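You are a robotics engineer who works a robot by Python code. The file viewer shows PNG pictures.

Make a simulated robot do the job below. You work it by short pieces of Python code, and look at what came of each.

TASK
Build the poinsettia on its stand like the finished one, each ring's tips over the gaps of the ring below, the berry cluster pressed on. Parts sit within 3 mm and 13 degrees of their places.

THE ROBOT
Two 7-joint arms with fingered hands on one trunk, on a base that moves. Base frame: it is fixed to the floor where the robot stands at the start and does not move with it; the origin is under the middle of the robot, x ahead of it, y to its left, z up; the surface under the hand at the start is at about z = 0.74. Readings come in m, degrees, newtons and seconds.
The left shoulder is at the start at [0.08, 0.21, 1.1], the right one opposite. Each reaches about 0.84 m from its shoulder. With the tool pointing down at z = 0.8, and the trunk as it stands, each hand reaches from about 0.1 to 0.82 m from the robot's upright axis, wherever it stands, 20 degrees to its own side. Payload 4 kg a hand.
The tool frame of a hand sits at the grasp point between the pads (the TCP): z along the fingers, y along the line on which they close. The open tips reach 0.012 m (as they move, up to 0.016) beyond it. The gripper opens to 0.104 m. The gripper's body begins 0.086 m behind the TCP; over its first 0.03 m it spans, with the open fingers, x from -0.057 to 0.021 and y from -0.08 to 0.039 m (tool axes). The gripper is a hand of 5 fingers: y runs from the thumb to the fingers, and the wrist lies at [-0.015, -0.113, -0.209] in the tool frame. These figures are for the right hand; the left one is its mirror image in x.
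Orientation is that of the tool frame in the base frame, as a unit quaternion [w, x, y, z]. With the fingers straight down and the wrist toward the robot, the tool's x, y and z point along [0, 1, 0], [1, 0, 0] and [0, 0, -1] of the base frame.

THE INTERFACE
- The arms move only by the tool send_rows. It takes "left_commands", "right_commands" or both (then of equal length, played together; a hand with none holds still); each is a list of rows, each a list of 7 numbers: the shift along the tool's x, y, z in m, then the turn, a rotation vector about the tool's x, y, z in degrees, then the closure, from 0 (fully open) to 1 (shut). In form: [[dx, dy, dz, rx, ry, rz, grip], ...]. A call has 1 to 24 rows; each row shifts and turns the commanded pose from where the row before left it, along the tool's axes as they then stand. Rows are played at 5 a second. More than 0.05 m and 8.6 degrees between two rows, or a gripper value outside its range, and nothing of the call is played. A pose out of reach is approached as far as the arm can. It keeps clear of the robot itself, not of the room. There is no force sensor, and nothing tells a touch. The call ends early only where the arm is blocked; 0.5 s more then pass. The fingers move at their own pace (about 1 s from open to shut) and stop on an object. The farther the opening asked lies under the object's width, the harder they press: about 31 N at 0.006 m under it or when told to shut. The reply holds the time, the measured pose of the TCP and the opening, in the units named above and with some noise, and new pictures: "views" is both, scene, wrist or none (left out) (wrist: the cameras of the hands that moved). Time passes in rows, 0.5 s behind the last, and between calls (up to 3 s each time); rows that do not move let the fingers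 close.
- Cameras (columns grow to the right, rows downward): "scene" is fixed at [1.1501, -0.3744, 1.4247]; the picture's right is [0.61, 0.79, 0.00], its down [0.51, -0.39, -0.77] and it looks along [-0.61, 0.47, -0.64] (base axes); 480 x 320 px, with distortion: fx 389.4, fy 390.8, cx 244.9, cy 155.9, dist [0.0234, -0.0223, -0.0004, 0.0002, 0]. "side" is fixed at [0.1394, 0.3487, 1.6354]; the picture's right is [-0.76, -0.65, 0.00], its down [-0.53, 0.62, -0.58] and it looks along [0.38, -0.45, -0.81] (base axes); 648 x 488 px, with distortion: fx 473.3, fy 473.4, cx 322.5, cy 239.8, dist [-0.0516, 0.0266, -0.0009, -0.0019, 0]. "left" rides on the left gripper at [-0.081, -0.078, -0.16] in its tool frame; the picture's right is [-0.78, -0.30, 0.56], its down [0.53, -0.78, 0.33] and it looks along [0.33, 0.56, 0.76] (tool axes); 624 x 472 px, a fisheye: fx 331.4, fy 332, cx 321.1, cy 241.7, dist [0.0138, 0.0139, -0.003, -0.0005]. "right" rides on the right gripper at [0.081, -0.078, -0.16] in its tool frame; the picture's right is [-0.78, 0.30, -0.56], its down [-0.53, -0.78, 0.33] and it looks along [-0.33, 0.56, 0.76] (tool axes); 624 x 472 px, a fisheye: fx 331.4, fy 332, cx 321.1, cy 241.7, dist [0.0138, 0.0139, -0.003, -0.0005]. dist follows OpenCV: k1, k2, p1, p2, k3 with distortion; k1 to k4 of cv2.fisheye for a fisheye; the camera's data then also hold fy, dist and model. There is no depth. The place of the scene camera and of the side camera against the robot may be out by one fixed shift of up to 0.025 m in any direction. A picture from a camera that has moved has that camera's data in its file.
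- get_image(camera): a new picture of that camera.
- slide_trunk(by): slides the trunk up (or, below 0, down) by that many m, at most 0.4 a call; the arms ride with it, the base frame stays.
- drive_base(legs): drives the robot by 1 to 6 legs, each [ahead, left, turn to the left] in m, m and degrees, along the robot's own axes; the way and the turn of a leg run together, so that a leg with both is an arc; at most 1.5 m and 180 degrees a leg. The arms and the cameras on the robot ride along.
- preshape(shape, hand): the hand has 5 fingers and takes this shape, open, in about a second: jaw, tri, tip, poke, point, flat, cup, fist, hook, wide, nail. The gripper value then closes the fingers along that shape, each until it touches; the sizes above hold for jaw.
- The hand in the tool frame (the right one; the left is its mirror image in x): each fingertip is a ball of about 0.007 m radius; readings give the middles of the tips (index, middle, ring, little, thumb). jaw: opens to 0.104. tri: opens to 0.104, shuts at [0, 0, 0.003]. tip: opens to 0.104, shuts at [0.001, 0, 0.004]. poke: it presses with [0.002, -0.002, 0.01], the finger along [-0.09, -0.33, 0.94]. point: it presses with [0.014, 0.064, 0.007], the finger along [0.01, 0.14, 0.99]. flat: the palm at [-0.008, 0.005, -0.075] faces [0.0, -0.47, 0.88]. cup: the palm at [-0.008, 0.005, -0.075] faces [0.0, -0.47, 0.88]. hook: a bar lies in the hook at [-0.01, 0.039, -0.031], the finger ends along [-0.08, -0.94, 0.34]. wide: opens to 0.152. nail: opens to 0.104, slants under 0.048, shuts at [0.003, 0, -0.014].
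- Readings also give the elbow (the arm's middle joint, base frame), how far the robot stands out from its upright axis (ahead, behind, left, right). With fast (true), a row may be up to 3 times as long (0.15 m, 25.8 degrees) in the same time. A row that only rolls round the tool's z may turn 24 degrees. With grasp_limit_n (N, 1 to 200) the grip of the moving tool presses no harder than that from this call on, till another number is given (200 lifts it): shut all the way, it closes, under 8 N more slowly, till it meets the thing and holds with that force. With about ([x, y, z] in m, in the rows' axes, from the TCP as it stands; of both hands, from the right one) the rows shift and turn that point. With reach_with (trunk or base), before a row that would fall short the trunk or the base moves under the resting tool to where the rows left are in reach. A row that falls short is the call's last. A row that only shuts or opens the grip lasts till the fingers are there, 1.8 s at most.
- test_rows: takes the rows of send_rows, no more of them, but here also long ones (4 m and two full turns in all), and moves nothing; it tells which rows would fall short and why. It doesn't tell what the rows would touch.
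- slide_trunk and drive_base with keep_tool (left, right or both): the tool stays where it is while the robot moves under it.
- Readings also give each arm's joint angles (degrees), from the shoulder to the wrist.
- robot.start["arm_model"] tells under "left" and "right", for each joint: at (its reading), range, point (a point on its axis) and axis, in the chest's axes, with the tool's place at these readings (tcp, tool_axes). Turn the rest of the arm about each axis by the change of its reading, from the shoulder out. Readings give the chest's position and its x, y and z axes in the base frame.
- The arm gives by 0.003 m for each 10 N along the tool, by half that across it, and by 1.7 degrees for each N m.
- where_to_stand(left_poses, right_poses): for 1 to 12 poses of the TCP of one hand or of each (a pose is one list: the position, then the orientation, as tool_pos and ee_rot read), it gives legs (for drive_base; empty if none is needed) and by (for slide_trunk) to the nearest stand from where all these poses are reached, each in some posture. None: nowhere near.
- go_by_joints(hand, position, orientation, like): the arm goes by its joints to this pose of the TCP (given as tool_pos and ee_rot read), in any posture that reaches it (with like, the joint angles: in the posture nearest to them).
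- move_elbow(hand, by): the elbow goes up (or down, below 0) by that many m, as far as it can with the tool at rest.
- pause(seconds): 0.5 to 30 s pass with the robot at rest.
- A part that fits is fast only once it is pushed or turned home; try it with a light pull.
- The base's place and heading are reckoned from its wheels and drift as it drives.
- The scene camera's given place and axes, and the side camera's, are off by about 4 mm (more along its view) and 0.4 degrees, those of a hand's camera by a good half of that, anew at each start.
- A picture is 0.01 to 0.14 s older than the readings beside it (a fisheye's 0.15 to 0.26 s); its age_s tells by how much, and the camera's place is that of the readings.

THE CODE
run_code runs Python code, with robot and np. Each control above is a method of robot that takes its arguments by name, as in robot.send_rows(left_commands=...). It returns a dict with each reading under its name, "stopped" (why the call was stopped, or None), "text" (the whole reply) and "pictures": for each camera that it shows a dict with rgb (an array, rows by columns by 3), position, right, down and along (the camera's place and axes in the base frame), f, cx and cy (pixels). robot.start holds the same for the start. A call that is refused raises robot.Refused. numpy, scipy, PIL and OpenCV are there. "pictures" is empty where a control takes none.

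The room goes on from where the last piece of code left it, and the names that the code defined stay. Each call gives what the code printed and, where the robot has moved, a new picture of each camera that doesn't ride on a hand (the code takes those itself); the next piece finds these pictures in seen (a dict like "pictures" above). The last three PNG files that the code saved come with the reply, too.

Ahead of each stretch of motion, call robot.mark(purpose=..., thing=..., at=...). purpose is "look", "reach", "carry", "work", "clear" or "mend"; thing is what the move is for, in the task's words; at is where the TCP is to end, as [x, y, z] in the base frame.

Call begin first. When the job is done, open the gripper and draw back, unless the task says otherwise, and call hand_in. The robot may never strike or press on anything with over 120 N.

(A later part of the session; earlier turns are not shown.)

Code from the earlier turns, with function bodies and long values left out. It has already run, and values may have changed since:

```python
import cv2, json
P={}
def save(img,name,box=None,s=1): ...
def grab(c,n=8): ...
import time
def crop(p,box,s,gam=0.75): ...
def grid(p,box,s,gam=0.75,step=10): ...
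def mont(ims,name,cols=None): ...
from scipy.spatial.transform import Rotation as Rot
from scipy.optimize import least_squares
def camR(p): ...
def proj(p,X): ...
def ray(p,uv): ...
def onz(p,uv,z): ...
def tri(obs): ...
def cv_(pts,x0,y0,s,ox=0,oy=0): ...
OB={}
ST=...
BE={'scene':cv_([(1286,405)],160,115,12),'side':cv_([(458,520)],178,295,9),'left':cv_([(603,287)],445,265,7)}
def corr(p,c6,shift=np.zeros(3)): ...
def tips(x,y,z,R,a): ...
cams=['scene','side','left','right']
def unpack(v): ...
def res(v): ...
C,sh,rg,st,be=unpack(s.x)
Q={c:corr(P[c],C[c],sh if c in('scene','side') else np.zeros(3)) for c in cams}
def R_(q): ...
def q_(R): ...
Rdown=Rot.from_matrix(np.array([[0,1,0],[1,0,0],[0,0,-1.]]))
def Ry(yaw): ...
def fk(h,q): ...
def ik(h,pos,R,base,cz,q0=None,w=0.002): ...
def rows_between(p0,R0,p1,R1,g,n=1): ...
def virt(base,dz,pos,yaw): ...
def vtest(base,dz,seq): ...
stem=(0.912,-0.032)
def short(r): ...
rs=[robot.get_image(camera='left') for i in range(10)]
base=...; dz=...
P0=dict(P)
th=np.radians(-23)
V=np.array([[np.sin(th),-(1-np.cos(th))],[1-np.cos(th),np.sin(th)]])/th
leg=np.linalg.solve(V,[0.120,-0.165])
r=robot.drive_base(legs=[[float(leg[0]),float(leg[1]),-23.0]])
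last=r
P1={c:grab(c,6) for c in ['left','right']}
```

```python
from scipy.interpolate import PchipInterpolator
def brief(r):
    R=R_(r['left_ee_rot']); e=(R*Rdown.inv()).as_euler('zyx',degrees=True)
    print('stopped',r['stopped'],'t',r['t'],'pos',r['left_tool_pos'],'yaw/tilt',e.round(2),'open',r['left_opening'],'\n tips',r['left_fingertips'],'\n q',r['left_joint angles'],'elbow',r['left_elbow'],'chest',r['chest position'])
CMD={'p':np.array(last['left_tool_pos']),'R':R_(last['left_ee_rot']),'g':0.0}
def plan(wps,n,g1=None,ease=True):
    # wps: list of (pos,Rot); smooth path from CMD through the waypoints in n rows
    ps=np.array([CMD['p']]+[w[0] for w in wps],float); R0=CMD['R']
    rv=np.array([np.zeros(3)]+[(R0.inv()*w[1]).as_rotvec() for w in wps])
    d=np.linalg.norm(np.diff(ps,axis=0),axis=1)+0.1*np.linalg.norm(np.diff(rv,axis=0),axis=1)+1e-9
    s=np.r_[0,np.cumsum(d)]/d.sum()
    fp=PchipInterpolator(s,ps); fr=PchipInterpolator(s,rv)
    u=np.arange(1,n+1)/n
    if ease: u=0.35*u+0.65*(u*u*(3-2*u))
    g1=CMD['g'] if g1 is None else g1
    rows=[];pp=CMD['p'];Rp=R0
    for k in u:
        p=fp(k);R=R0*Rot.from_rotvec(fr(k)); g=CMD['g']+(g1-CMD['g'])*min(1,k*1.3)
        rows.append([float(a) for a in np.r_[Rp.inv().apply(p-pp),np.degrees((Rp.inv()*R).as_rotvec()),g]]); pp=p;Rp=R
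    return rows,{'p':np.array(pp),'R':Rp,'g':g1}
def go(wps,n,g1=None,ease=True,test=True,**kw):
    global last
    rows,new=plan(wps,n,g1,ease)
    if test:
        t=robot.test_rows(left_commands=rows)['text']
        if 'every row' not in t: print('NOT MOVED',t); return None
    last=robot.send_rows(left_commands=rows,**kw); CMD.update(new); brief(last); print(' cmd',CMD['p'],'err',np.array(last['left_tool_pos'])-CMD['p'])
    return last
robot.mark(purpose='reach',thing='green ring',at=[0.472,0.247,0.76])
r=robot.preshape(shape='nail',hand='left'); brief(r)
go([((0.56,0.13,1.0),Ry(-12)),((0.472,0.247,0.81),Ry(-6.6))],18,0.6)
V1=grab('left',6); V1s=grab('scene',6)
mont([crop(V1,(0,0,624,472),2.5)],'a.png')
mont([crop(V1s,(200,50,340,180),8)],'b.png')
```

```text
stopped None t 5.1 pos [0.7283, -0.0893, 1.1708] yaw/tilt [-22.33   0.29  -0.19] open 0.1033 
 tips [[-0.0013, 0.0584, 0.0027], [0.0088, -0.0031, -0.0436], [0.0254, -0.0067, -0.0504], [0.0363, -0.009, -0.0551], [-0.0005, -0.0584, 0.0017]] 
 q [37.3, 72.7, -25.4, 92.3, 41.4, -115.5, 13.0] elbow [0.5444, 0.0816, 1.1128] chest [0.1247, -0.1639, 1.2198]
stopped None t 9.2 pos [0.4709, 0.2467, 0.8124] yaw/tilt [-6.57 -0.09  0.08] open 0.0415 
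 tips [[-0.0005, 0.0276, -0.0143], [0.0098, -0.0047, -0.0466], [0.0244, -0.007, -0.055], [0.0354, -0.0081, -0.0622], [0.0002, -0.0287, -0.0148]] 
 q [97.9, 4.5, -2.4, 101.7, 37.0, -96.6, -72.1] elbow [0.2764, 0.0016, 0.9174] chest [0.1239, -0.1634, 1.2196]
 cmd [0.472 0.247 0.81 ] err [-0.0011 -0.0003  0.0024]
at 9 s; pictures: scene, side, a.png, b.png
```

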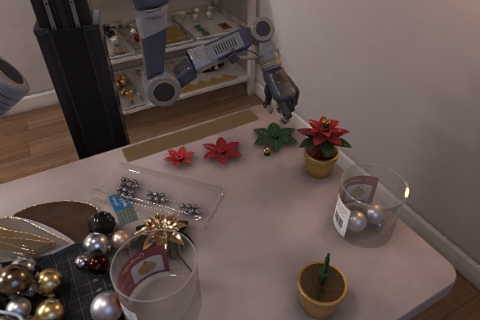

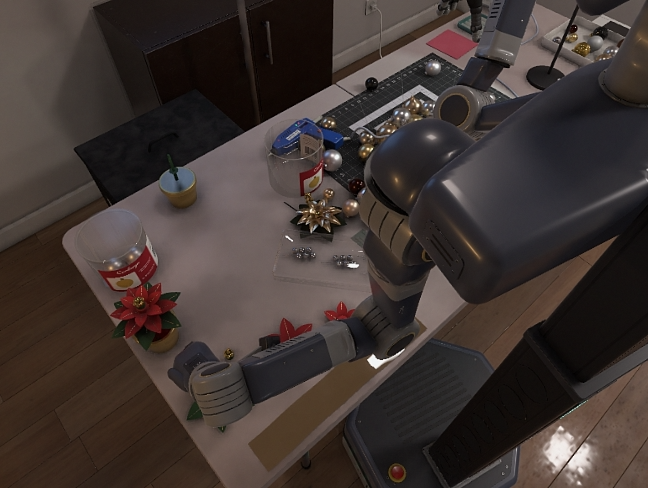

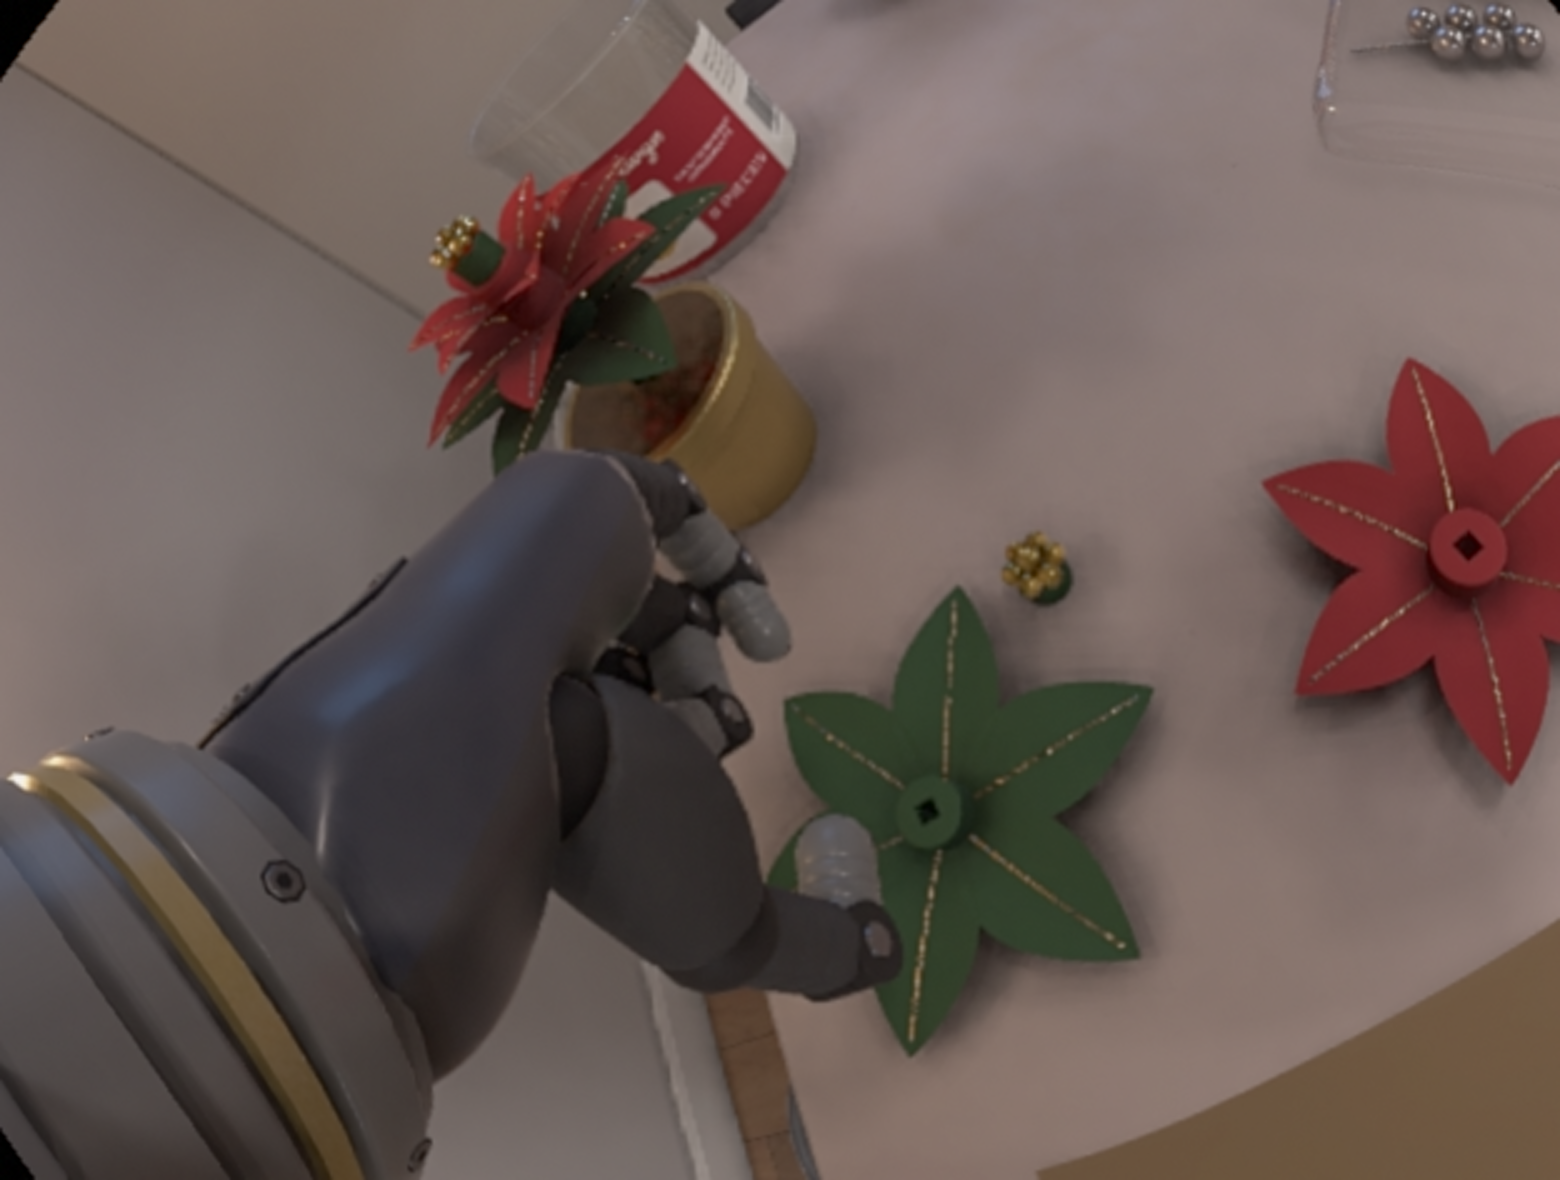

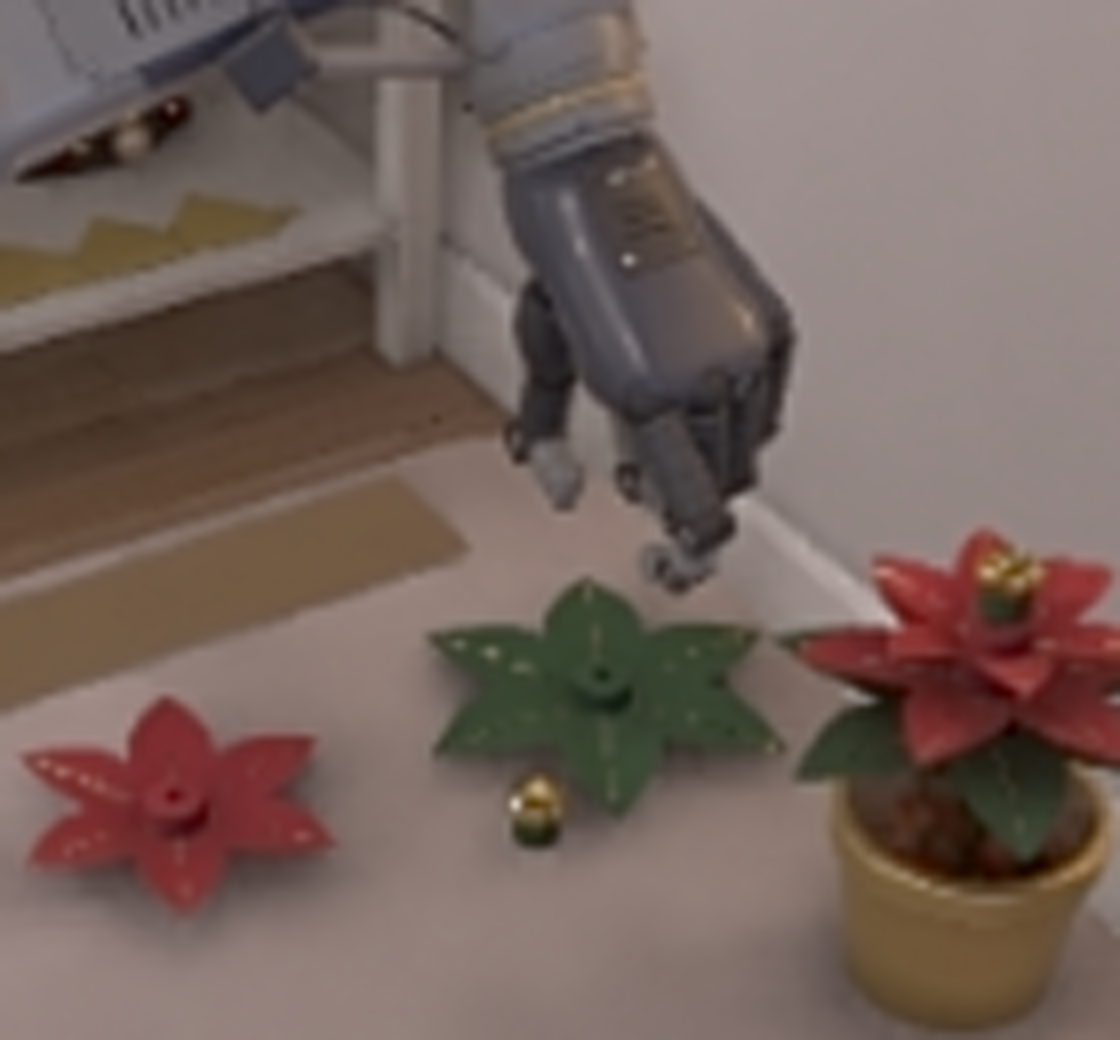

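```python
mont([grid(V1,(300,200,470,430),6,0.6)],'a.png')
mont([grid(V1,(155,60,305,200),8,0.6)],'b.png')
mont([grid(V1,(495,135,624,325),6,0.7)],'c.png')
print({k:v for k,v in V1.items() if k in('position','right','down','along')})
```

```text
{'position': array([0.383 , 0.1742, 0.9715]), 'right': array([-0.3824, -0.7348, -0.5601]), 'down': array([-0.7092,  0.6221, -0.332 ]), 'along': array([ 0.5923,  0.2702, -0.759 ])}
at 9 s; pictures: a.png, b.png, c.png
```

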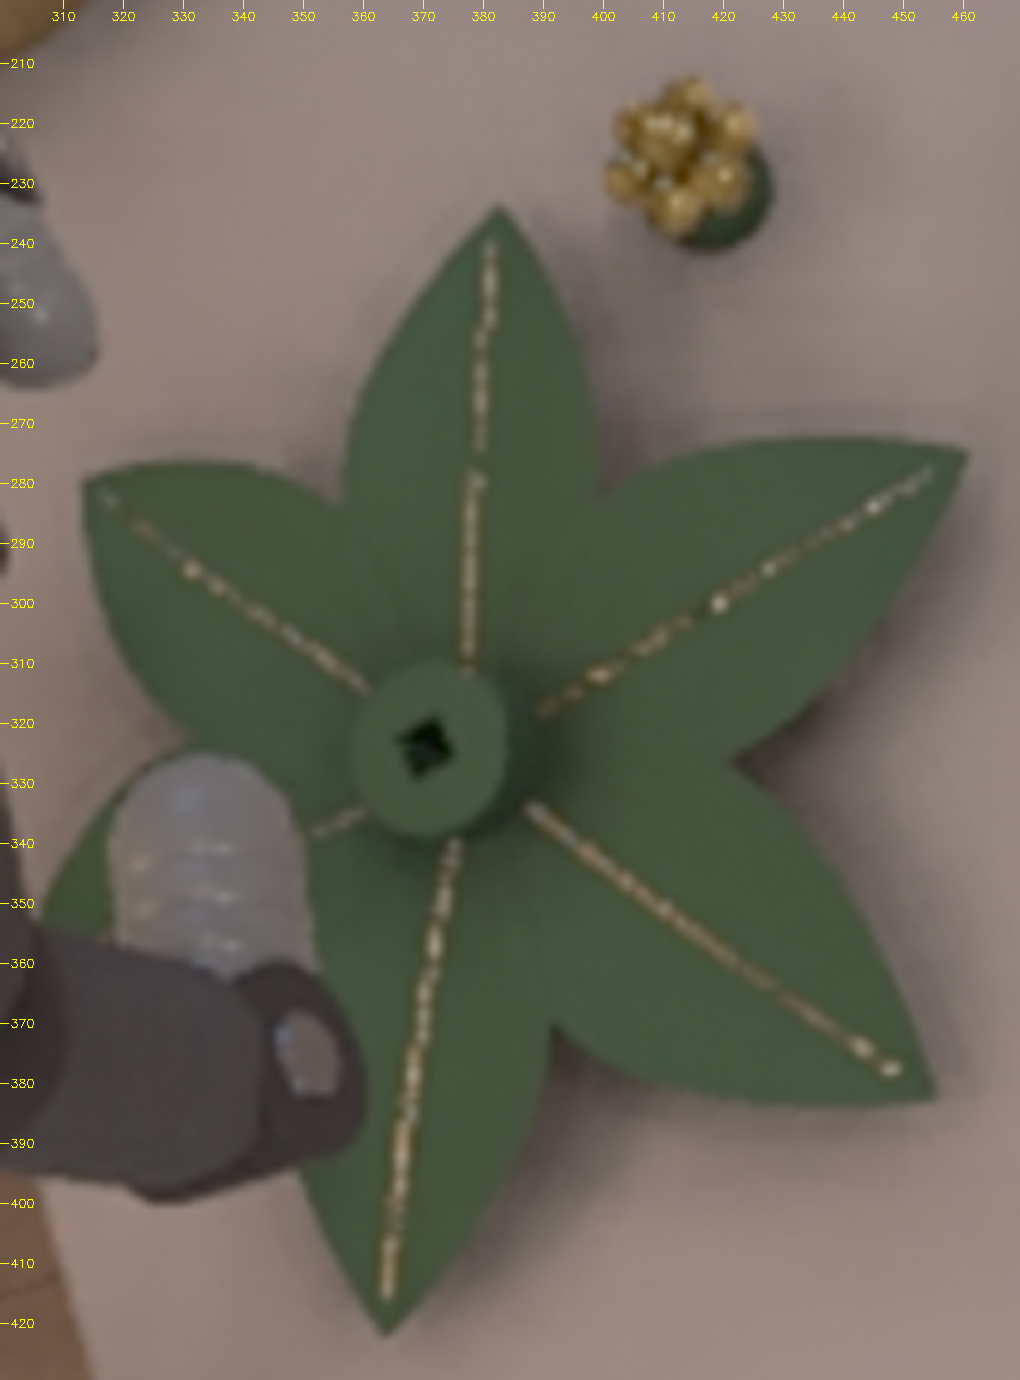

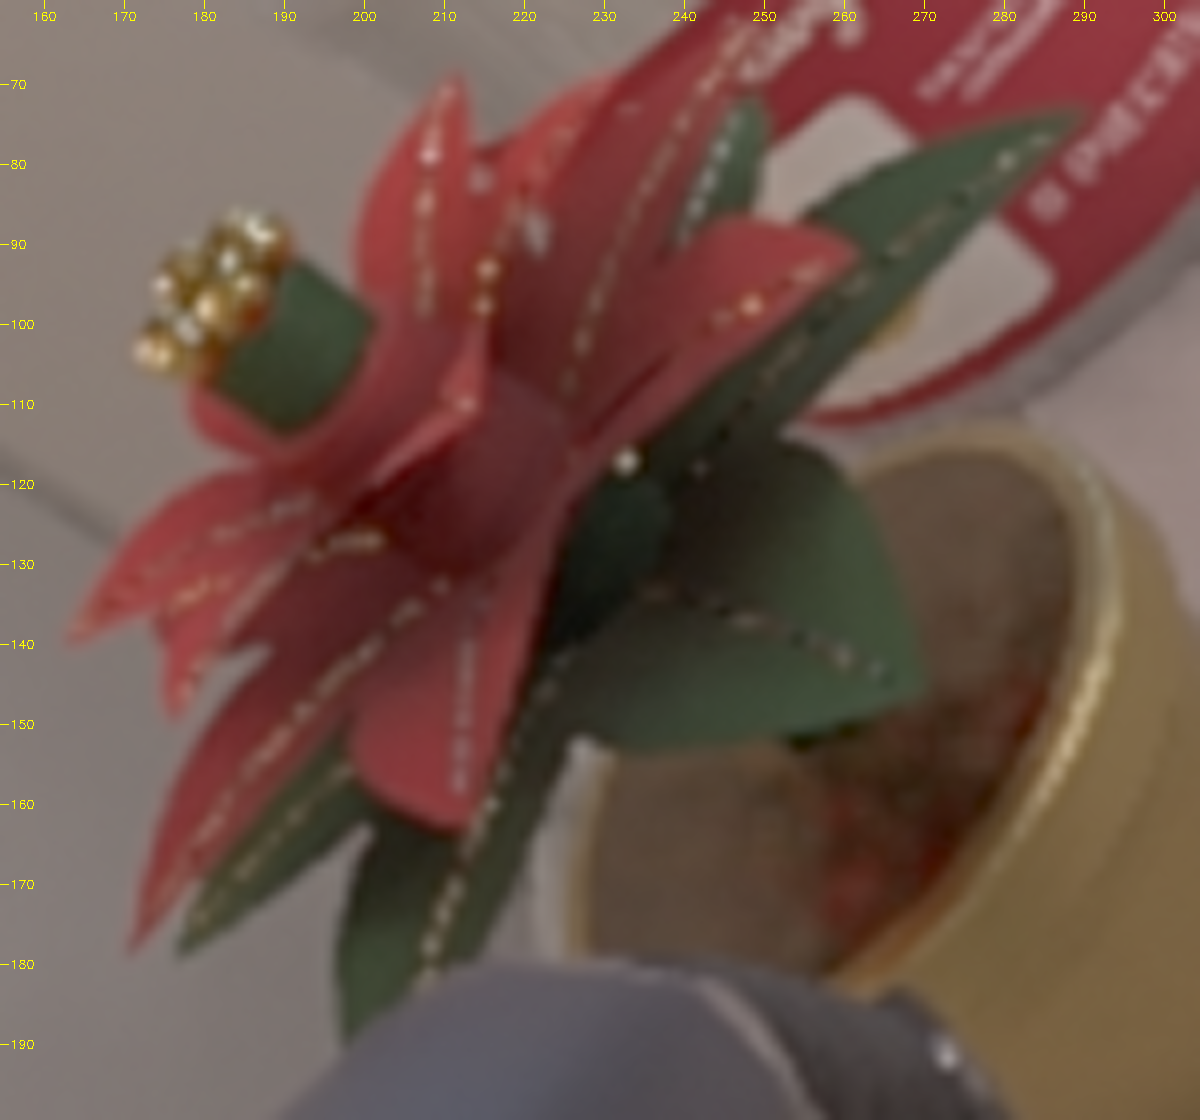

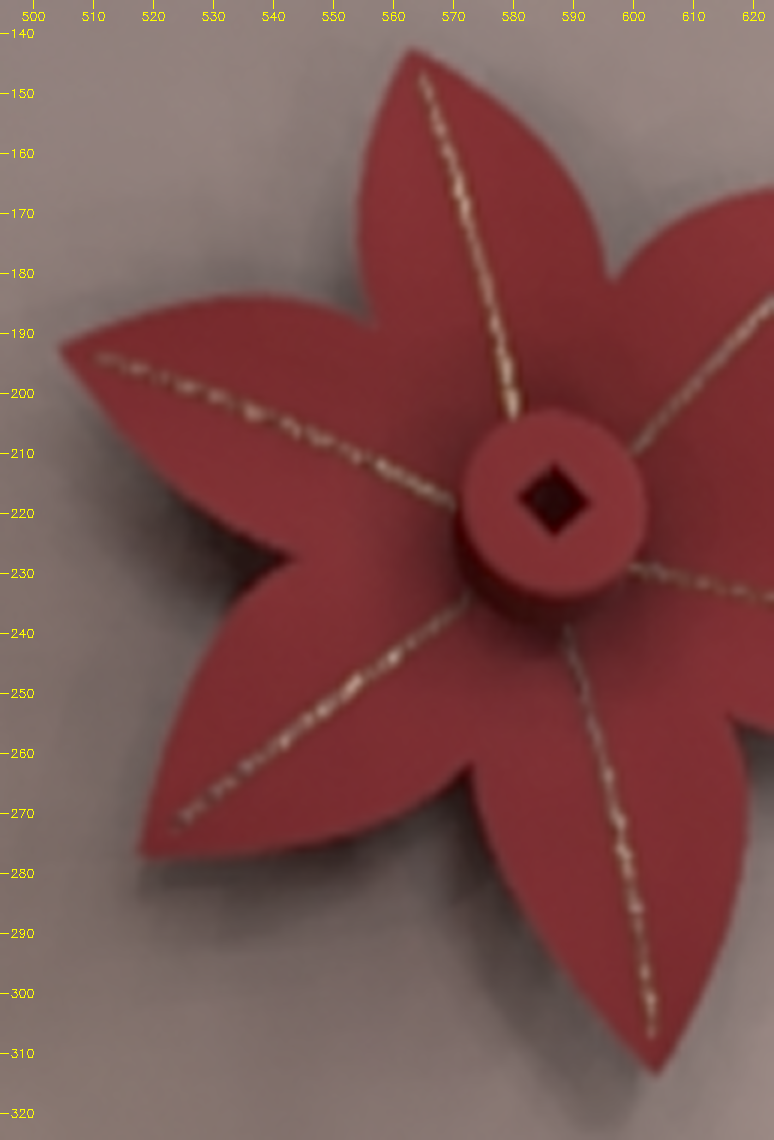

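```python
class Bundle:
    def __init__(s): s.par={}; s.pri={}; s.fs=[]
    def add(s,n,v,sig=None,mean=None):
        if n not in s.par:
            s.par[n]=np.atleast_1d(np.array(v,float)).copy()
            if sig is not None: s.pri[n]=(np.array(v if mean is None else mean,float),np.array(sig,float))
    def solve(s,free=None,quiet=False):
        names=free or list(s.par); idx=np.cumsum([0]+[len(s.par[n]) for n in names])
        def f(v):
            D=dict(s.par); D.update({n:v[idx[i]:idx[i+1]] for i,n in enumerate(names)})
            return np.concatenate([np.ravel(g(D)) for _,g in s.fs]+[np.ravel((D[n]-m)/sg) for n,(m,sg) in s.pri.items()])
        o=least_squares(f,np.concatenate([s.par[n] for n in names]),x_scale='jac',loss='soft_l1',f_scale=2.5,max_nfev=40)
        cov=np.linalg.pinv(o.jac.T@o.jac,rcond=1e-15); sd=np.sqrt(np.abs(np.diag(cov))); s.sd={}
        for i,n in enumerate(names): s.par[n]=o.x[idx[i]:idx[i+1]]; s.sd[n]=sd[idx[i]:idx[i+1]]
        if not quiet: print('rms',{k:round(float(np.sqrt(np.mean(np.square(g(s.par))))),1) for k,g in s.fs})
    def show(s,*ns):
        for n in ns: print(n,s.par[n],'+-',s.sd.get(n))
B=Bundle(); d2r=np.pi/180
for c in cams:
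    sg=(0.003,0.3) if c in('scene','side') else (0.0017,0.17)
    B.add('m_'+c,C[c],[sg[0]]*3+[sg[1]*d2r]*3,np.zeros(6))
B.add('shift',sh,[0.015]*3,np.zeros(3)); B.add('odo',np.zeros(3),[0.006,0.006,0.6*d2r])
VIEWS={}
def addview(n,p,cam,old=False,sig=(0.0007,0.15)):
    VIEWS[n]=(p,cam,old)
    if cam in('left','right'): B.add('v_'+n,np.zeros(6),[sig[0]]*3+[sig[1]*d2r]*3)
def vcam(D,n):
    p,cam,old=VIEWS[n]
    q=corr(p,D['m_'+cam],D['shift'] if cam in('scene','side') else np.zeros(3))
    if cam in('left','right'):
        # reading error: shift of the TCP and turn about it
        v=D['v_'+n]; R=camR(p); tcp=p['position']+np.array([0.0 ,0.035,0.192])@R; Rv=Rot.from_rotvec(v[3:]).as_matrix()
        q['position']=tcp+v[:3]+Rv@(q['position']-tcp)
        for k in('right','down','along'): q[k]=Rv@q[k]
    if old:
        o=D['odo']; Ro=Rot.from_rotvec([0,0,o[2]]).as_matrix(); c0=np.array([0.12,-0.16,0])
        q['position']=c0+Ro@(q['position']-c0)+[o[0],o[1],0]
        for k in('right','down','along'): q[k]=Ro@q[k]
    return q
for c in cams: addview(c+'0',P0[c],c,True)
addview('V1',V1,'left')
def near(u,t): return np.array([u[np.argmin(np.linalg.norm(u-k,axis=1))]-k for k in t])
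def ringR(pose): return (Rot.from_rotvec([pose[4],pose[5],0])*Rot.from_euler('z',pose[3],degrees=True)).as_matrix() if len(pose)>4 else Rot.from_euler('z',pose[3],degrees=True).as_matrix()
def ringpts(D,g,pose,kind):
    R,dz,Rv,dv=D['g_'+g]; hr,hs=D['hub']
    if kind=='tips': L=tips(0,0,dz,R,0)
    elif kind=='val': L=tips(0,0,dv,Rv,30)
    elif kind=='hole': L=np.zeros((1,3))
    elif kind=='corn':
        t=np.radians(np.arange(12)*30+15); L=np.c_[hs/2**.5*np.cos(t),hs/2**.5*np.sin(t),0*t]
    return L@ringR(pose).T+pose[:3]
def obs_ring(view,g,pn,sig=0.35,**kw):
    def f(D):
        q=vcam(D,view); pose=D[pn]; r=[]
        for kind,t in kw.items():
            if t is None: continue
            if kind=='circ':
                n=ringR(pose)[:,2]; d=ray(q,t); X=q['position']+d*(((pose[:3]-q['position'])@n)/(d@n))[:,None]
                r.append((np.linalg.norm(X-pose[:3],axis=1)-D['hub'][0])*q['f']/np.linalg.norm(pose[:3]-q['position'])/sig)
            else: r.append(near(proj(q,ringpts(D,g,pose,kind)),t).ravel()/(sig*(0.6 if kind=='hole' else 1)))
        return np.concatenate(r)
    B.fs.append((view+':'+pn,f))
def obs_pt(view,name,fun,uv,sig=0.4):
    B.fs.append((view+':'+name,lambda D:(proj(vcam(D,view),fun(D))-uv)/sig))
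B.add('hub',[0.0115,0.0065])
for g,rv in zip('GMS',(0.036,0.031,0.022)):
    x,y,zt,zp,R,a=rg[g]; B.add('t_'+g,[x,y,zt,a]); B.add('g_'+g,[R,zp-zt,rv,-0.007],[1,1,0.01,0.01])
for (c,g),(h,t) in OB.items(): obs_ring(c+'0',g,'t_'+g,0.4,hole=h,tips=t)
B.add('stem',st); B.add('berry',be)
stemf=lambda D:[[D['stem'][0],D['stem'][1],z] for z in D['stem'][2:]]
for c in cams:
    obs_pt(c+'0','stem',stemf,ST[c])
    if c in BE: obs_pt(c+'0','berry',lambda D:D['berry'],BE[c],0.7)
k=lambda p:cv_(p,300,200,6)
obs_ring('V1','G','t_G',tips=k([(499,204),(970,453),(937,1100),(386,1339),(81,481)]),val=k([(341,505),(600,498),(731,762),(553,1023)]),corn=k([(434,714),(456,757),(416,781),(395,738)]),circ=k([(440,661),(495,700),(508,750),(490,805),(430,838),(370,812),(351,760),(372,695)]))
k=lambda p:cv_(p,495,135,6)
obs_ring('V1','M','t_M',tips=k([(411,46),(57,349),(138,858),(657,1078)]),val=k([(612,283),(376,328),(297,558),(472,763),(729,716)]),corn=k([(555,461),(591,502),(554,538),(516,497)]),circ=k([(555,409),(620,435),(648,510),(620,575),(555,598),(487,565),(461,500),(490,433)]))
k=lambda p:cv_(p,178,295,9)
obs_ring('side0','S','t_S',val=k([(1428,168),(1523,166),(1577,232),(1538,311),(1438,312),(1390,235)]))
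obs_ring('side0','M','t_M',val=k([(918,357),(1057,323),(1153,401),(1127,536),(986,576),(879,482)]))
obs_ring('side0','G','t_G',val=k([(267,765),(433,730),(544,845),(470,1017),(290,1057),(188,920)]))
t0=time.time(); B.solve(); print(time.time()-t0)
B.show('t_G','t_M','t_S','g_G','g_M','g_S','hub','stem','berry','odo','m_left','v_V1')
q=vcam(B.par,'V1')
for g,pts in (('M',cv_([(457,545),(470,597),(520,630),(567,628)],495,135,6)),('G',cv_([(540,714),(527,803),(456,840)],300,200,6))):
    for z in (0.005,0.007,0.009,0.011):
        X=onz(q,pts,B.par['t_'+g][2]-z); print(g,z,np.linalg.norm(X[:,:2]-B.par['t_'+g][:2],axis=1))
```

```text
rms {'scene0:t_S': 1.1, 'scene0:t_M': 0.7, 'scene0:t_G': 0.5, 'side0:t_G': 1.1, 'side0:t_M': 1.9, 'side0:t_S': 0.9, 'left0:t_G': 0.6, 'left0:t_M': 0.5, 'right0:t_S': 0.3, 'right0:t_M': 0.5, 'scene0:stem': 0.4, 'scene0:berry': 0.1, 'side0:stem': 0.3, 'side0:berry': 0.6, 'left0:stem': 0.7, 'left0:berry': 0.4, 'right0:stem': 0.6, 'V1:t_G': 0.8, 'V1:t_M': 0.7}
8.284499168395996
t_G [ 0.4667  0.2512  0.7526 23.7451] +- [0.0017 0.0018 0.0019 0.2078]
t_M [ 0.4292  0.0871  0.753  28.5314] +- [0.0017 0.0017 0.0019 0.2125]
t_S [ 0.384  -0.0216  0.7525 13.8791] +- [0.0018 0.0017 0.002  0.3177]
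g_G [ 0.0738 -0.0078  0.037  -0.0047] +- [0.0003 0.0003 0.0002 0.0004]
g_M [ 0.0618 -0.0023  0.0303 -0.0034] +- [0.0002 0.0004 0.0002 0.0003]
g_S [ 0.0438  0.0014  0.0218 -0.0057] +- [0.0002 0.0007 0.0003 0.0011]
hub [0.0109 0.0062] +- [0.0001 0.0001]
stem [ 0.9093 -0.0262  0.89    0.8391  0.8064] +- [0.0024 0.0023 0.0018 0.0019 0.002 ]
berry [0.5089 0.1845 0.7579] +- [0.0019 0.0019 0.0027]
odo [-0.0033  0.0021  0.004 ] +- [0.0018 0.0017 0.0034]
m_left [-0.0015  0.0006  0.0011 -0.0021 -0.0024  0.0003] +- [0.0015 0.0015 0.0014 0.0023 0.0024 0.0022]
v_V1 [ 0.     -0.      0.0003  0.      0.0004  0.0001] +- [0.0007 0.0007 0.0006 0.0022 0.0023 0.0025]
M 0.005 [0.0115 0.0134 0.0136 0.0128]
M 0.007 [0.0111 0.0128 0.0128 0.0121]
M 0.009 [0.0107 0.0121 0.0121 0.0114]
M 0.011 [0.0104 0.0114 0.0113 0.0108]
G 0.005 [0.0135 0.0131 0.011 ]
G 0.007 [0.0128 0.0122 0.0107]
G 0.009 [0.0122 0.0114 0.0105]
G 0.011 [0.0115 0.0105 0.0104]
at 9 s; pictures: none, as the robot has not moved
```

```python
def over(p,q,box,s,sets,gam=0.6):
    a=grid(p,box,s,gam)
    for X,col in sets:
        u=proj(q,X)
        for x,y in u: cv2.circle(a,(int(round((x-box[0]+0.5)*s*16)),int(round((y-box[1]+0.5)*s*16))),int(1.5*16),col,-1,cv2.LINE_AA,4)
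    return a
def ballpts(q,c,r,n=36):
    d=c-q['position']; d/=np.linalg.norm(d); a=np.cross(d,[0,0,1.]); a/=np.linalg.norm(a); b=np.cross(d,a); t=np.arange(n)*2*np.pi/n
    return c+r*(np.outer(np.cos(t),a)+np.outer(np.sin(t),b))
def circ(c,r,n=48,R=np.eye(3)):
    t=np.arange(n)*2*np.pi/n; return np.array(c)+np.c_[r*np.cos(t),r*np.sin(t),0*t]@R.T
Rt=R_(last['left_ee_rot']); pt=np.array(last['left_tool_pos'])
print('cam in tool',Rt.inv().apply(V1['position']-pt), Rt.inv().apply(camR(V1)))
ft=pt+Rt.apply(last['left_fingertips'])
q1=corr(V1,B.par['m_left'])
mont([over(V1,q1,(240,200,380,380),8,[(ballpts(q1,ft[i],0.007),(0,255,255)) for i in (0,1,4)]+[(ballpts(V1,ft[i],0.007),(255,0,0)) for i in (0,4)])],'a.png')
```

```text
cam in tool [-0.0818 -0.0788 -0.1593] [[-0.7746 -0.2966  0.5585]
 [ 0.5363 -0.7761  0.3317]
 [ 0.3351  0.5565  0.7603]]
at 9 s; pictures: a.png
```

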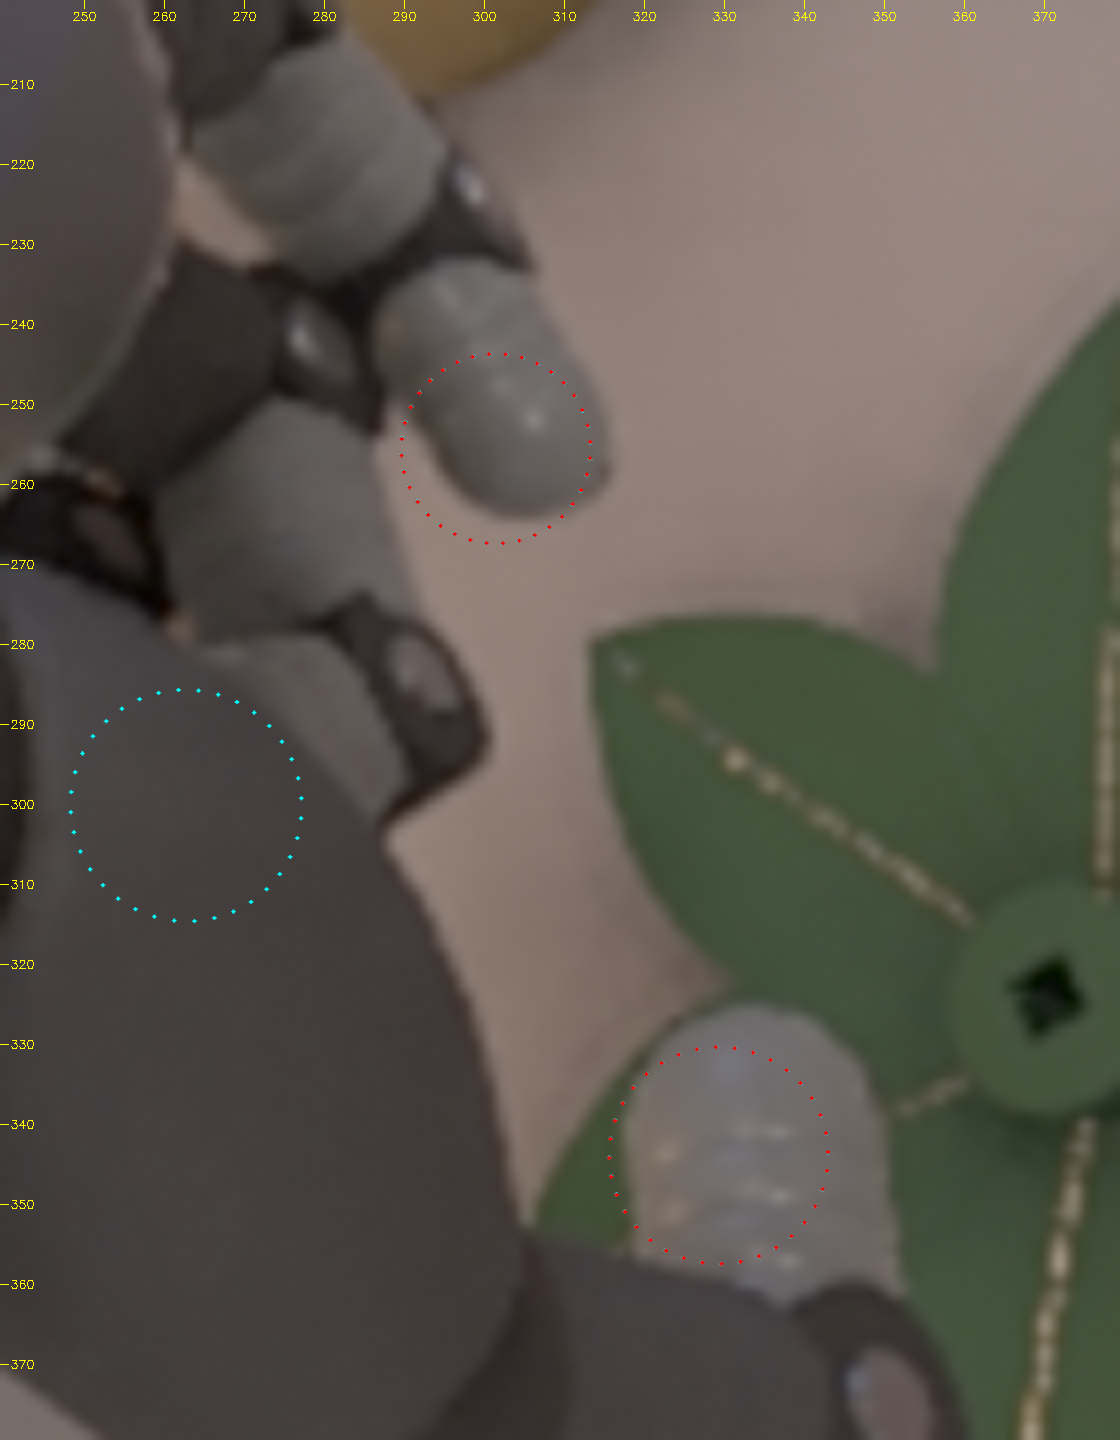

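```python
L=[]
for i in range(4):
    r=robot.pause(seconds=0.5); p=robot.get_image(camera='left')['pictures']['left']
    Rt=R_(r['left_ee_rot']); pt=np.array(r['left_tool_pos'])
    print(r['t'],pt,r['left_ee_rot'],p['position'],p['along'],Rt.inv().apply(p['position']-pt),r['left_fingertips'][0],r['left_fingertips'][4],r['left_opening'])
    L.append(p)
def shift_between(a,b,box):
    x0,y0,x1,y1=box
    A=cv2.cvtColor(a[y0:y1,x0:x1].astype(np.float32),cv2.COLOR_RGB2GRAY); Bb=cv2.cvtColor(b[y0:y1,x0:x1].astype(np.float32),cv2.COLOR_RGB2GRAY)
    W=np.eye(2,3,dtype=np.float32); cc,W=cv2.findTransformECC(A,Bb,W,cv2.MOTION_TRANSLATION,(3,100,1e-6),None,3); return W[:,2]
for p in L: print(shift_between(V1['rgbf'],p['rgb'],(360,200,470,420)))
```

```text
9.7 [0.47   0.248  0.8111] [0.0, 0.746, 0.665, 0.001] [0.3825 0.1743 0.9713] [ 0.592   0.2705 -0.7592] [-0.083  -0.0783 -0.1604] [-0.0005, 0.0276, -0.0143] [0.0002, -0.0287, -0.0148] 0.0415
10.2 [0.4701 0.2479 0.8112] [0.0, 0.746, 0.665, 0.001] [0.3826 0.1743 0.9714] [ 0.5921  0.2705 -0.7591] [-0.0829 -0.0783 -0.1604] [-0.0005, 0.0276, -0.0143] [0.0002, -0.0287, -0.0148] 0.0415
10.8 [0.4701 0.248  0.8112] [-0.001, 0.746, 0.665, 0.002] [0.3826 0.1743 0.9714] [ 0.5921  0.2705 -0.7591] [-0.0825 -0.0783 -0.1606] [-0.0005, 0.0276, -0.0143] [0.0002, -0.0287, -0.0148] 0.0415
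11.3 [0.4701 0.2479 0.8112] [-0.001, 0.746, 0.665, 0.002] [0.3826 0.1743 0.9714] [ 0.5921  0.2705 -0.7591] [-0.0824 -0.0783 -0.1606] [-0.0005, 0.0276, -0.0143] [0.0002, -0.0287, -0.0148] 0.0415
[ 0.225  -0.9394]
[ 0.2506 -0.5866]
[ 0.2977 -0.6982]
[ 0.2891 -0.6031]
at 11 s; pictures: scene, side
```

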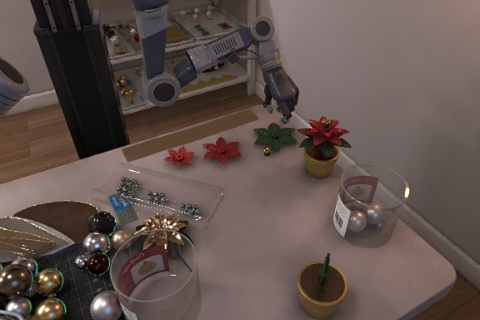

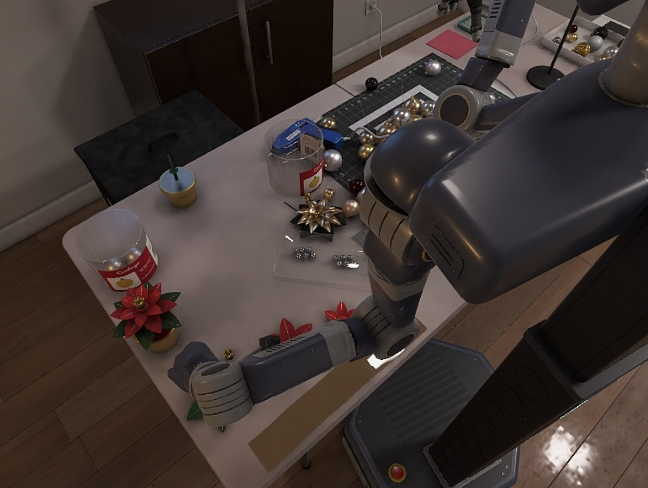

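```python
Mn=np.array([[-0.7752,-0.297,0.5575],[0.536,-0.776,0.3315],[0.3345,0.5557,0.761]]); u_,s_,vt_=np.linalg.svd(Mn); Mn=u_@vt_
pn=np.array([-0.0813,-0.078,-0.16])
def tool_of(p):
    Rt=camR(p).T@Mn; return p['position']-Rt@pn, Rt
def toolcam(D):
    p=dict(V1); p['position']=pn; p['right'],p['down'],p['along']=Mn
    return corr(p,D['m_left'])
B.fs.append(('fing',lambda D:(proj(toolcam(D),[[-0.0005,0.0276,-0.0143],[0.0002,-0.0287,-0.0148]])-[[304.5,253.3],[333.7,341]])/[0.8,1.5]))
B.pri['v_V1']=(np.zeros(6),np.array([0.0004]*3+[0.05*d2r]*3))
for n in('v_left0','v_right0'): B.pri[n]=(np.zeros(6),np.array([0.0003]*3+[0.05*d2r]*3))
B.solve(quiet=True); B.show('t_G','t_M','t_S','stem','berry','odo','m_left')
print(B.fs[-1][1](B.par))
pT,RT=tool_of(L[-1]); print(pT,(Rot.from_matrix(RT)*Rdown.inv()).as_euler('zyx',degrees=True))
# table height from pot bottoms / berry base
q=vcam(B.par,'V1'); bb=cv_([(772,190),(760,225),(735,247),(705,252),(675,243),(765,160)],300,200,6)
for z in (0.737,0.739,0.741): print(z,np.linalg.norm(onz(q,bb,z)[:,:2]-B.par['berry'][:2],axis=1))
```

```text
t_G [ 0.4662  0.2534  0.752  23.7598] +- [0.0009 0.0008 0.0015 0.1458]
t_M [ 0.4286  0.089   0.7525 28.5551] +- [0.0009 0.0008 0.0015 0.1525]
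t_S [ 0.3834 -0.0198  0.7519 13.9094] +- [0.001  0.0009 0.0016 0.2794]
stem [ 0.9095 -0.0243  0.8897  0.8387  0.806 ] +- [0.0018 0.0014 0.0015 0.0016 0.0017]
berry [0.5084 0.1866 0.7573] +- [0.0012 0.0011 0.0025]
odo [-0.0027  0.0027  0.0043] +- [0.001  0.001  0.0019]
m_left [-0.0026  0.0022  0.0013 -0.003  -0.0029  0.0005] +- [0.0005 0.0007 0.0013 0.0021 0.0023 0.0018]
[[ 0.392   0.0703]
 [-0.4892  0.484 ]]
[0.4697 0.2466 0.8118] [-6.5811 -0.1194  0.1531]
0.737 [0.0074 0.0066 0.0064 0.0066 0.0078 0.0085]
0.739 [0.0079 0.0075 0.0074 0.0072 0.0077 0.0084]
0.741 [0.0085 0.0085 0.0084 0.0079 0.0078 0.0085]
at 11 s; pictures: none, as the robot has not moved
```

```python
def look(n=5,settle=True):
    global last
    if settle: last=robot.pause(seconds=0.5)
    p=grab('left',n); pT,RT=tool_of(p); p['tcp']=pT; p['Rt']=RT; p['ft']=np.array(last['left_fingertips']); p['open']=last['left_opening']
    print('tool',pT,(Rot.from_matrix(RT)*Rdown.inv()).as_euler('zyx',degrees=True).round(2),'cmd err',pT-CMD['p'],'open',p['open'])
    return p
def sync(p): CMD['p']=p['tcp'].copy(); CMD['R']=Rot.from_matrix(p['Rt'])
CMD['p']=pT.copy(); CMD['R']=Rot.from_matrix(RT)
PIN=np.array([-0.0005,-0.0005,-0.0145])
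def tcp_for(X,R,off=None): return np.array(X)-R.apply(PIN if off is None else off)
Rg=Ry(-6.3); g=B.par['t_G']
robot.mark(purpose='reach',thing='green ring',at=[0.466,0.253,0.738])
go([(tcp_for([g[0],g[1],0.775],Rg),Rg),(tcp_for([g[0],g[1],0.756],Rg),Rg)],7,0.67)
V2=look()
q=corr(V2,B.par['m_left']); ft=V2['tcp']+V2['ft']@V2['Rt'].T
mont([over(V2,q,(215,170,445,430),5,[(circ(g[:3],0.011),(255,255,0)),(ringpts(B.par,'G',g,'tips'),(255,255,0))]+[(ballpts(q,ft[i],0.007),(0,255,255)) for i in (0,4)])],'a.png')
```

```text
stopped None t 13.6 pos [0.4662, 0.254, 0.7412] yaw/tilt [-6.16  0.01 -0.16] open 0.0339 
 tips [[-0.0024, 0.0241, -0.0131], [0.0098, -0.0047, -0.0466], [0.0246, -0.0082, -0.055], [0.0356, -0.008, -0.0612], [-0.002, -0.0243, -0.0149]] 
 q [97.6, 2.6, -0.8, 90.1, 36.6, -86.4, -80.8] elbow [0.273, -0.0055, 0.9204] chest [0.1239, -0.1634, 1.2196]
 cmd [0.4667 0.2539 0.7415] err [-0.0005  0.0001 -0.0003]
tool [0.4669 0.2555 0.7434] [-5.98  0.02 -0.1 ] cmd err [0.0002 0.0016 0.0019] open 0.0339
at 14 s; pictures: scene, side, a.png
```

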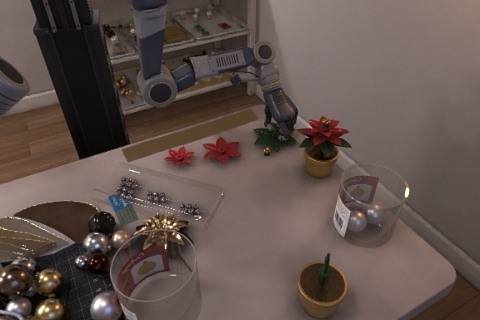

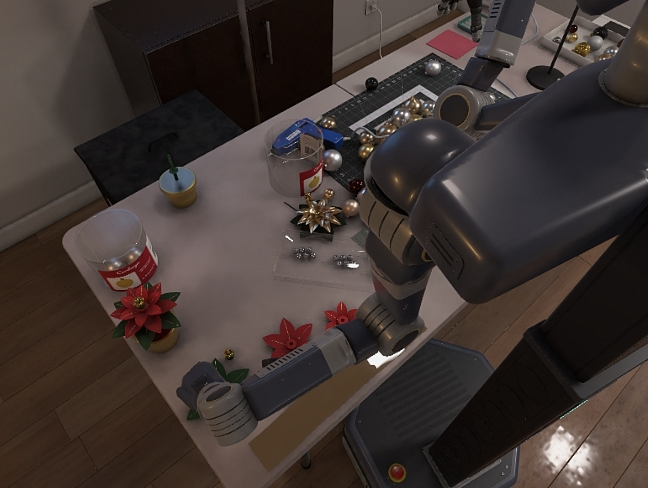

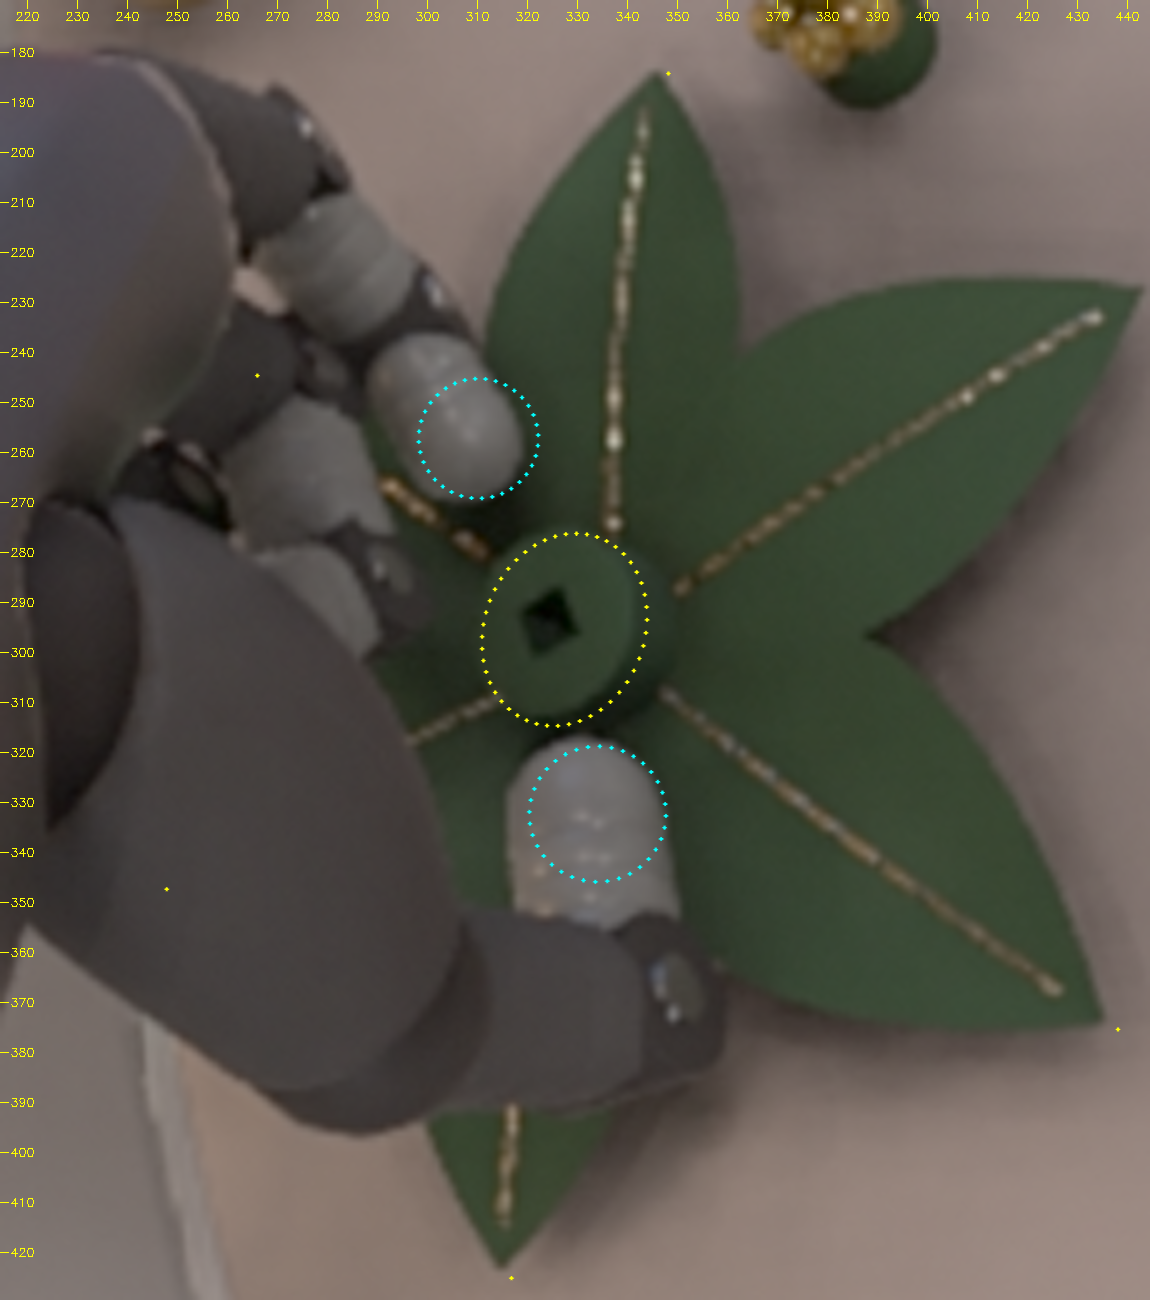

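```python
B.pri['v_V1']=(np.zeros(6),np.array([0.0008]*3+[0.12*d2r]*3))
for n in('v_left0','v_right0'): B.pri[n]=(np.zeros(6),np.array([0.0008]*3+[0.12*d2r]*3))
addview('V2',V2,'left',sig=(0.0009,0.12))
k=lambda p:cv_(p,215,170,5)
obs_ring('V2','G','t_G',tips=k([(656,70),(1145,287),(1105,1022),(501,1270)]),val=k([(744,355),(863,635)]),corn=k([(559,586),(580,632),(539,659),(520,613)]))
# fingertips, mean of two noisy readings
B.fs.append(('fing2',lambda D:(proj(toolcam(D),[[-0.0012,0.0238,-0.014],[-0.0009,-0.0246,-0.0148]])-[[307.3,257.8],[332,332.5]])/[1.5,1.8]))
B.fs[-3]=('fing',lambda D:(proj(toolcam(D),[[-0.0012,0.0276,-0.014],[-0.0009,-0.0287,-0.0148]])-[[304.5,253.3],[333.7,341]])/[1.5,1.8])
B.solve(); B.show('t_G','t_M','g_G','hub','m_left','v_V2','v_V1')
def truetool(n):
    q=vcam(B.par,n); tc=toolcam(B.par); Rt=camR(q).T@camR(tc); return q['position']-Rt@tc['position'],Rt
pT,RT=truetool('V2'); print('tool',pT,'hub in tool',RT.T@(B.par['t_G'][:3]-pT))
tc=toolcam(B.par); print('balls',onz(tc,[[307.3,257.8]],-0.014),onz(tc,[[332,332.5]],-0.0148))
```

```text
rms {'scene0:t_S': 1.1, 'scene0:t_M': 0.7, 'scene0:t_G': 0.5, 'side0:t_G': 1.1, 'side0:t_M': 1.9, 'side0:t_S': 0.9, 'left0:t_G': 0.6, 'left0:t_M': 0.5, 'right0:t_S': 0.3, 'right0:t_M': 0.5, 'scene0:stem': 0.4, 'scene0:berry': 0.1, 'side0:stem': 0.3, 'side0:berry': 0.6, 'left0:stem': 0.7, 'left0:berry': 0.4, 'right0:stem': 0.6, 'V1:t_G': 0.9, 'V1:t_M': 0.7, 'fing': 0.2, 'V2:t_G': 1.1, 'fing2': 0.4}
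t_G [ 0.4662  0.253   0.7526 23.8028] +- [0.001  0.001  0.0015 0.1626]
t_M [ 0.4288  0.0888  0.753  28.587 ] +- [0.0011 0.0009 0.0016 0.1815]
g_G [ 0.0739 -0.0079  0.0369 -0.0045] +- [0.0003 0.0002 0.0002 0.0003]
hub [0.0109 0.0061] +- [0.0001 0.0001]
m_left [-0.002   0.002   0.0008 -0.003  -0.0031  0.0006] +- [0.0006 0.0007 0.0013 0.0021 0.0023 0.002 ]
v_V2 [-0.0007 -0.0005 -0.0002  0.0006  0.0002 -0.0006] +- [0.0006 0.0006 0.0006 0.002  0.0019 0.0017]
v_V1 [ 0.0006  0.0003  0.0003 -0.0002  0.0001  0.0006] +- [0.0006 0.0006 0.0006 0.0019 0.0019 0.0017]
tool [0.4662 0.255  0.7433] hub in tool [-0.002   0.0002 -0.0094]
balls [[-0.0016  0.0239 -0.014 ]] [[-0.0015 -0.0242 -0.0148]]
at 14 s; pictures: none, as the robot has not moved
```

```python
def rel(d): return CMD['p']+CMD['R'].apply(d)
go([(rel([-0.0003,0.0004,0.0072]),CMD['R'])],2)
go([(CMD['p'],CMD['R'])],1,1.0,test=False,grasp_limit_n=7)
V3=look()
mont([grid(V3,(215,170,445,430),5,0.6)],'a.png')
```

```text
stopped None t 15.0 pos [0.4683, 0.2548, 0.7394] yaw/tilt [-6.   -0.17  0.15] open 0.0346 
 tips [[-0.0014, 0.0226, -0.0147], [0.0098, -0.0047, -0.0466], [0.0246, -0.0082, -0.055], [0.0356, -0.008, -0.0612], [-0.002, -0.0251, -0.0162]] 
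 q [97.4, 2.5, -0.8, 89.4, 36.8, -85.4, -81.2] elbow [0.2737, -0.0078, 0.9174] chest [0.1226, -0.1643, 1.2191]
 cmd [0.4671 0.2535 0.7343] err [0.0012 0.0013 0.0051]
stopped None t 15.8 pos [0.4688, 0.2554, 0.7388] yaw/tilt [-5.91 -0.33  0.15] open 0.0256 
 tips [[-0.0021, 0.0176, -0.0148], [0.0098, -0.0047, -0.0466], [0.0246, -0.0082, -0.055], [0.0356, -0.008, -0.0612], [-0.002, -0.0199, -0.0151]] 
 q [97.4, 2.5, -0.8, 89.2, 36.9, -85.4, -81.2] elbow [0.2714, -0.007, 0.9179] chest [0.1229, -0.1641, 1.219]
 cmd [0.4671 0.2535 0.7343] err [0.0017 0.0019 0.0045]
tool [0.4685 0.2553 0.7381] [-5.94 -0.21  0.1 ] cmd err [0.0014 0.0017 0.0038] open 0.0201
at 16 s; pictures: scene, side, a.png
```

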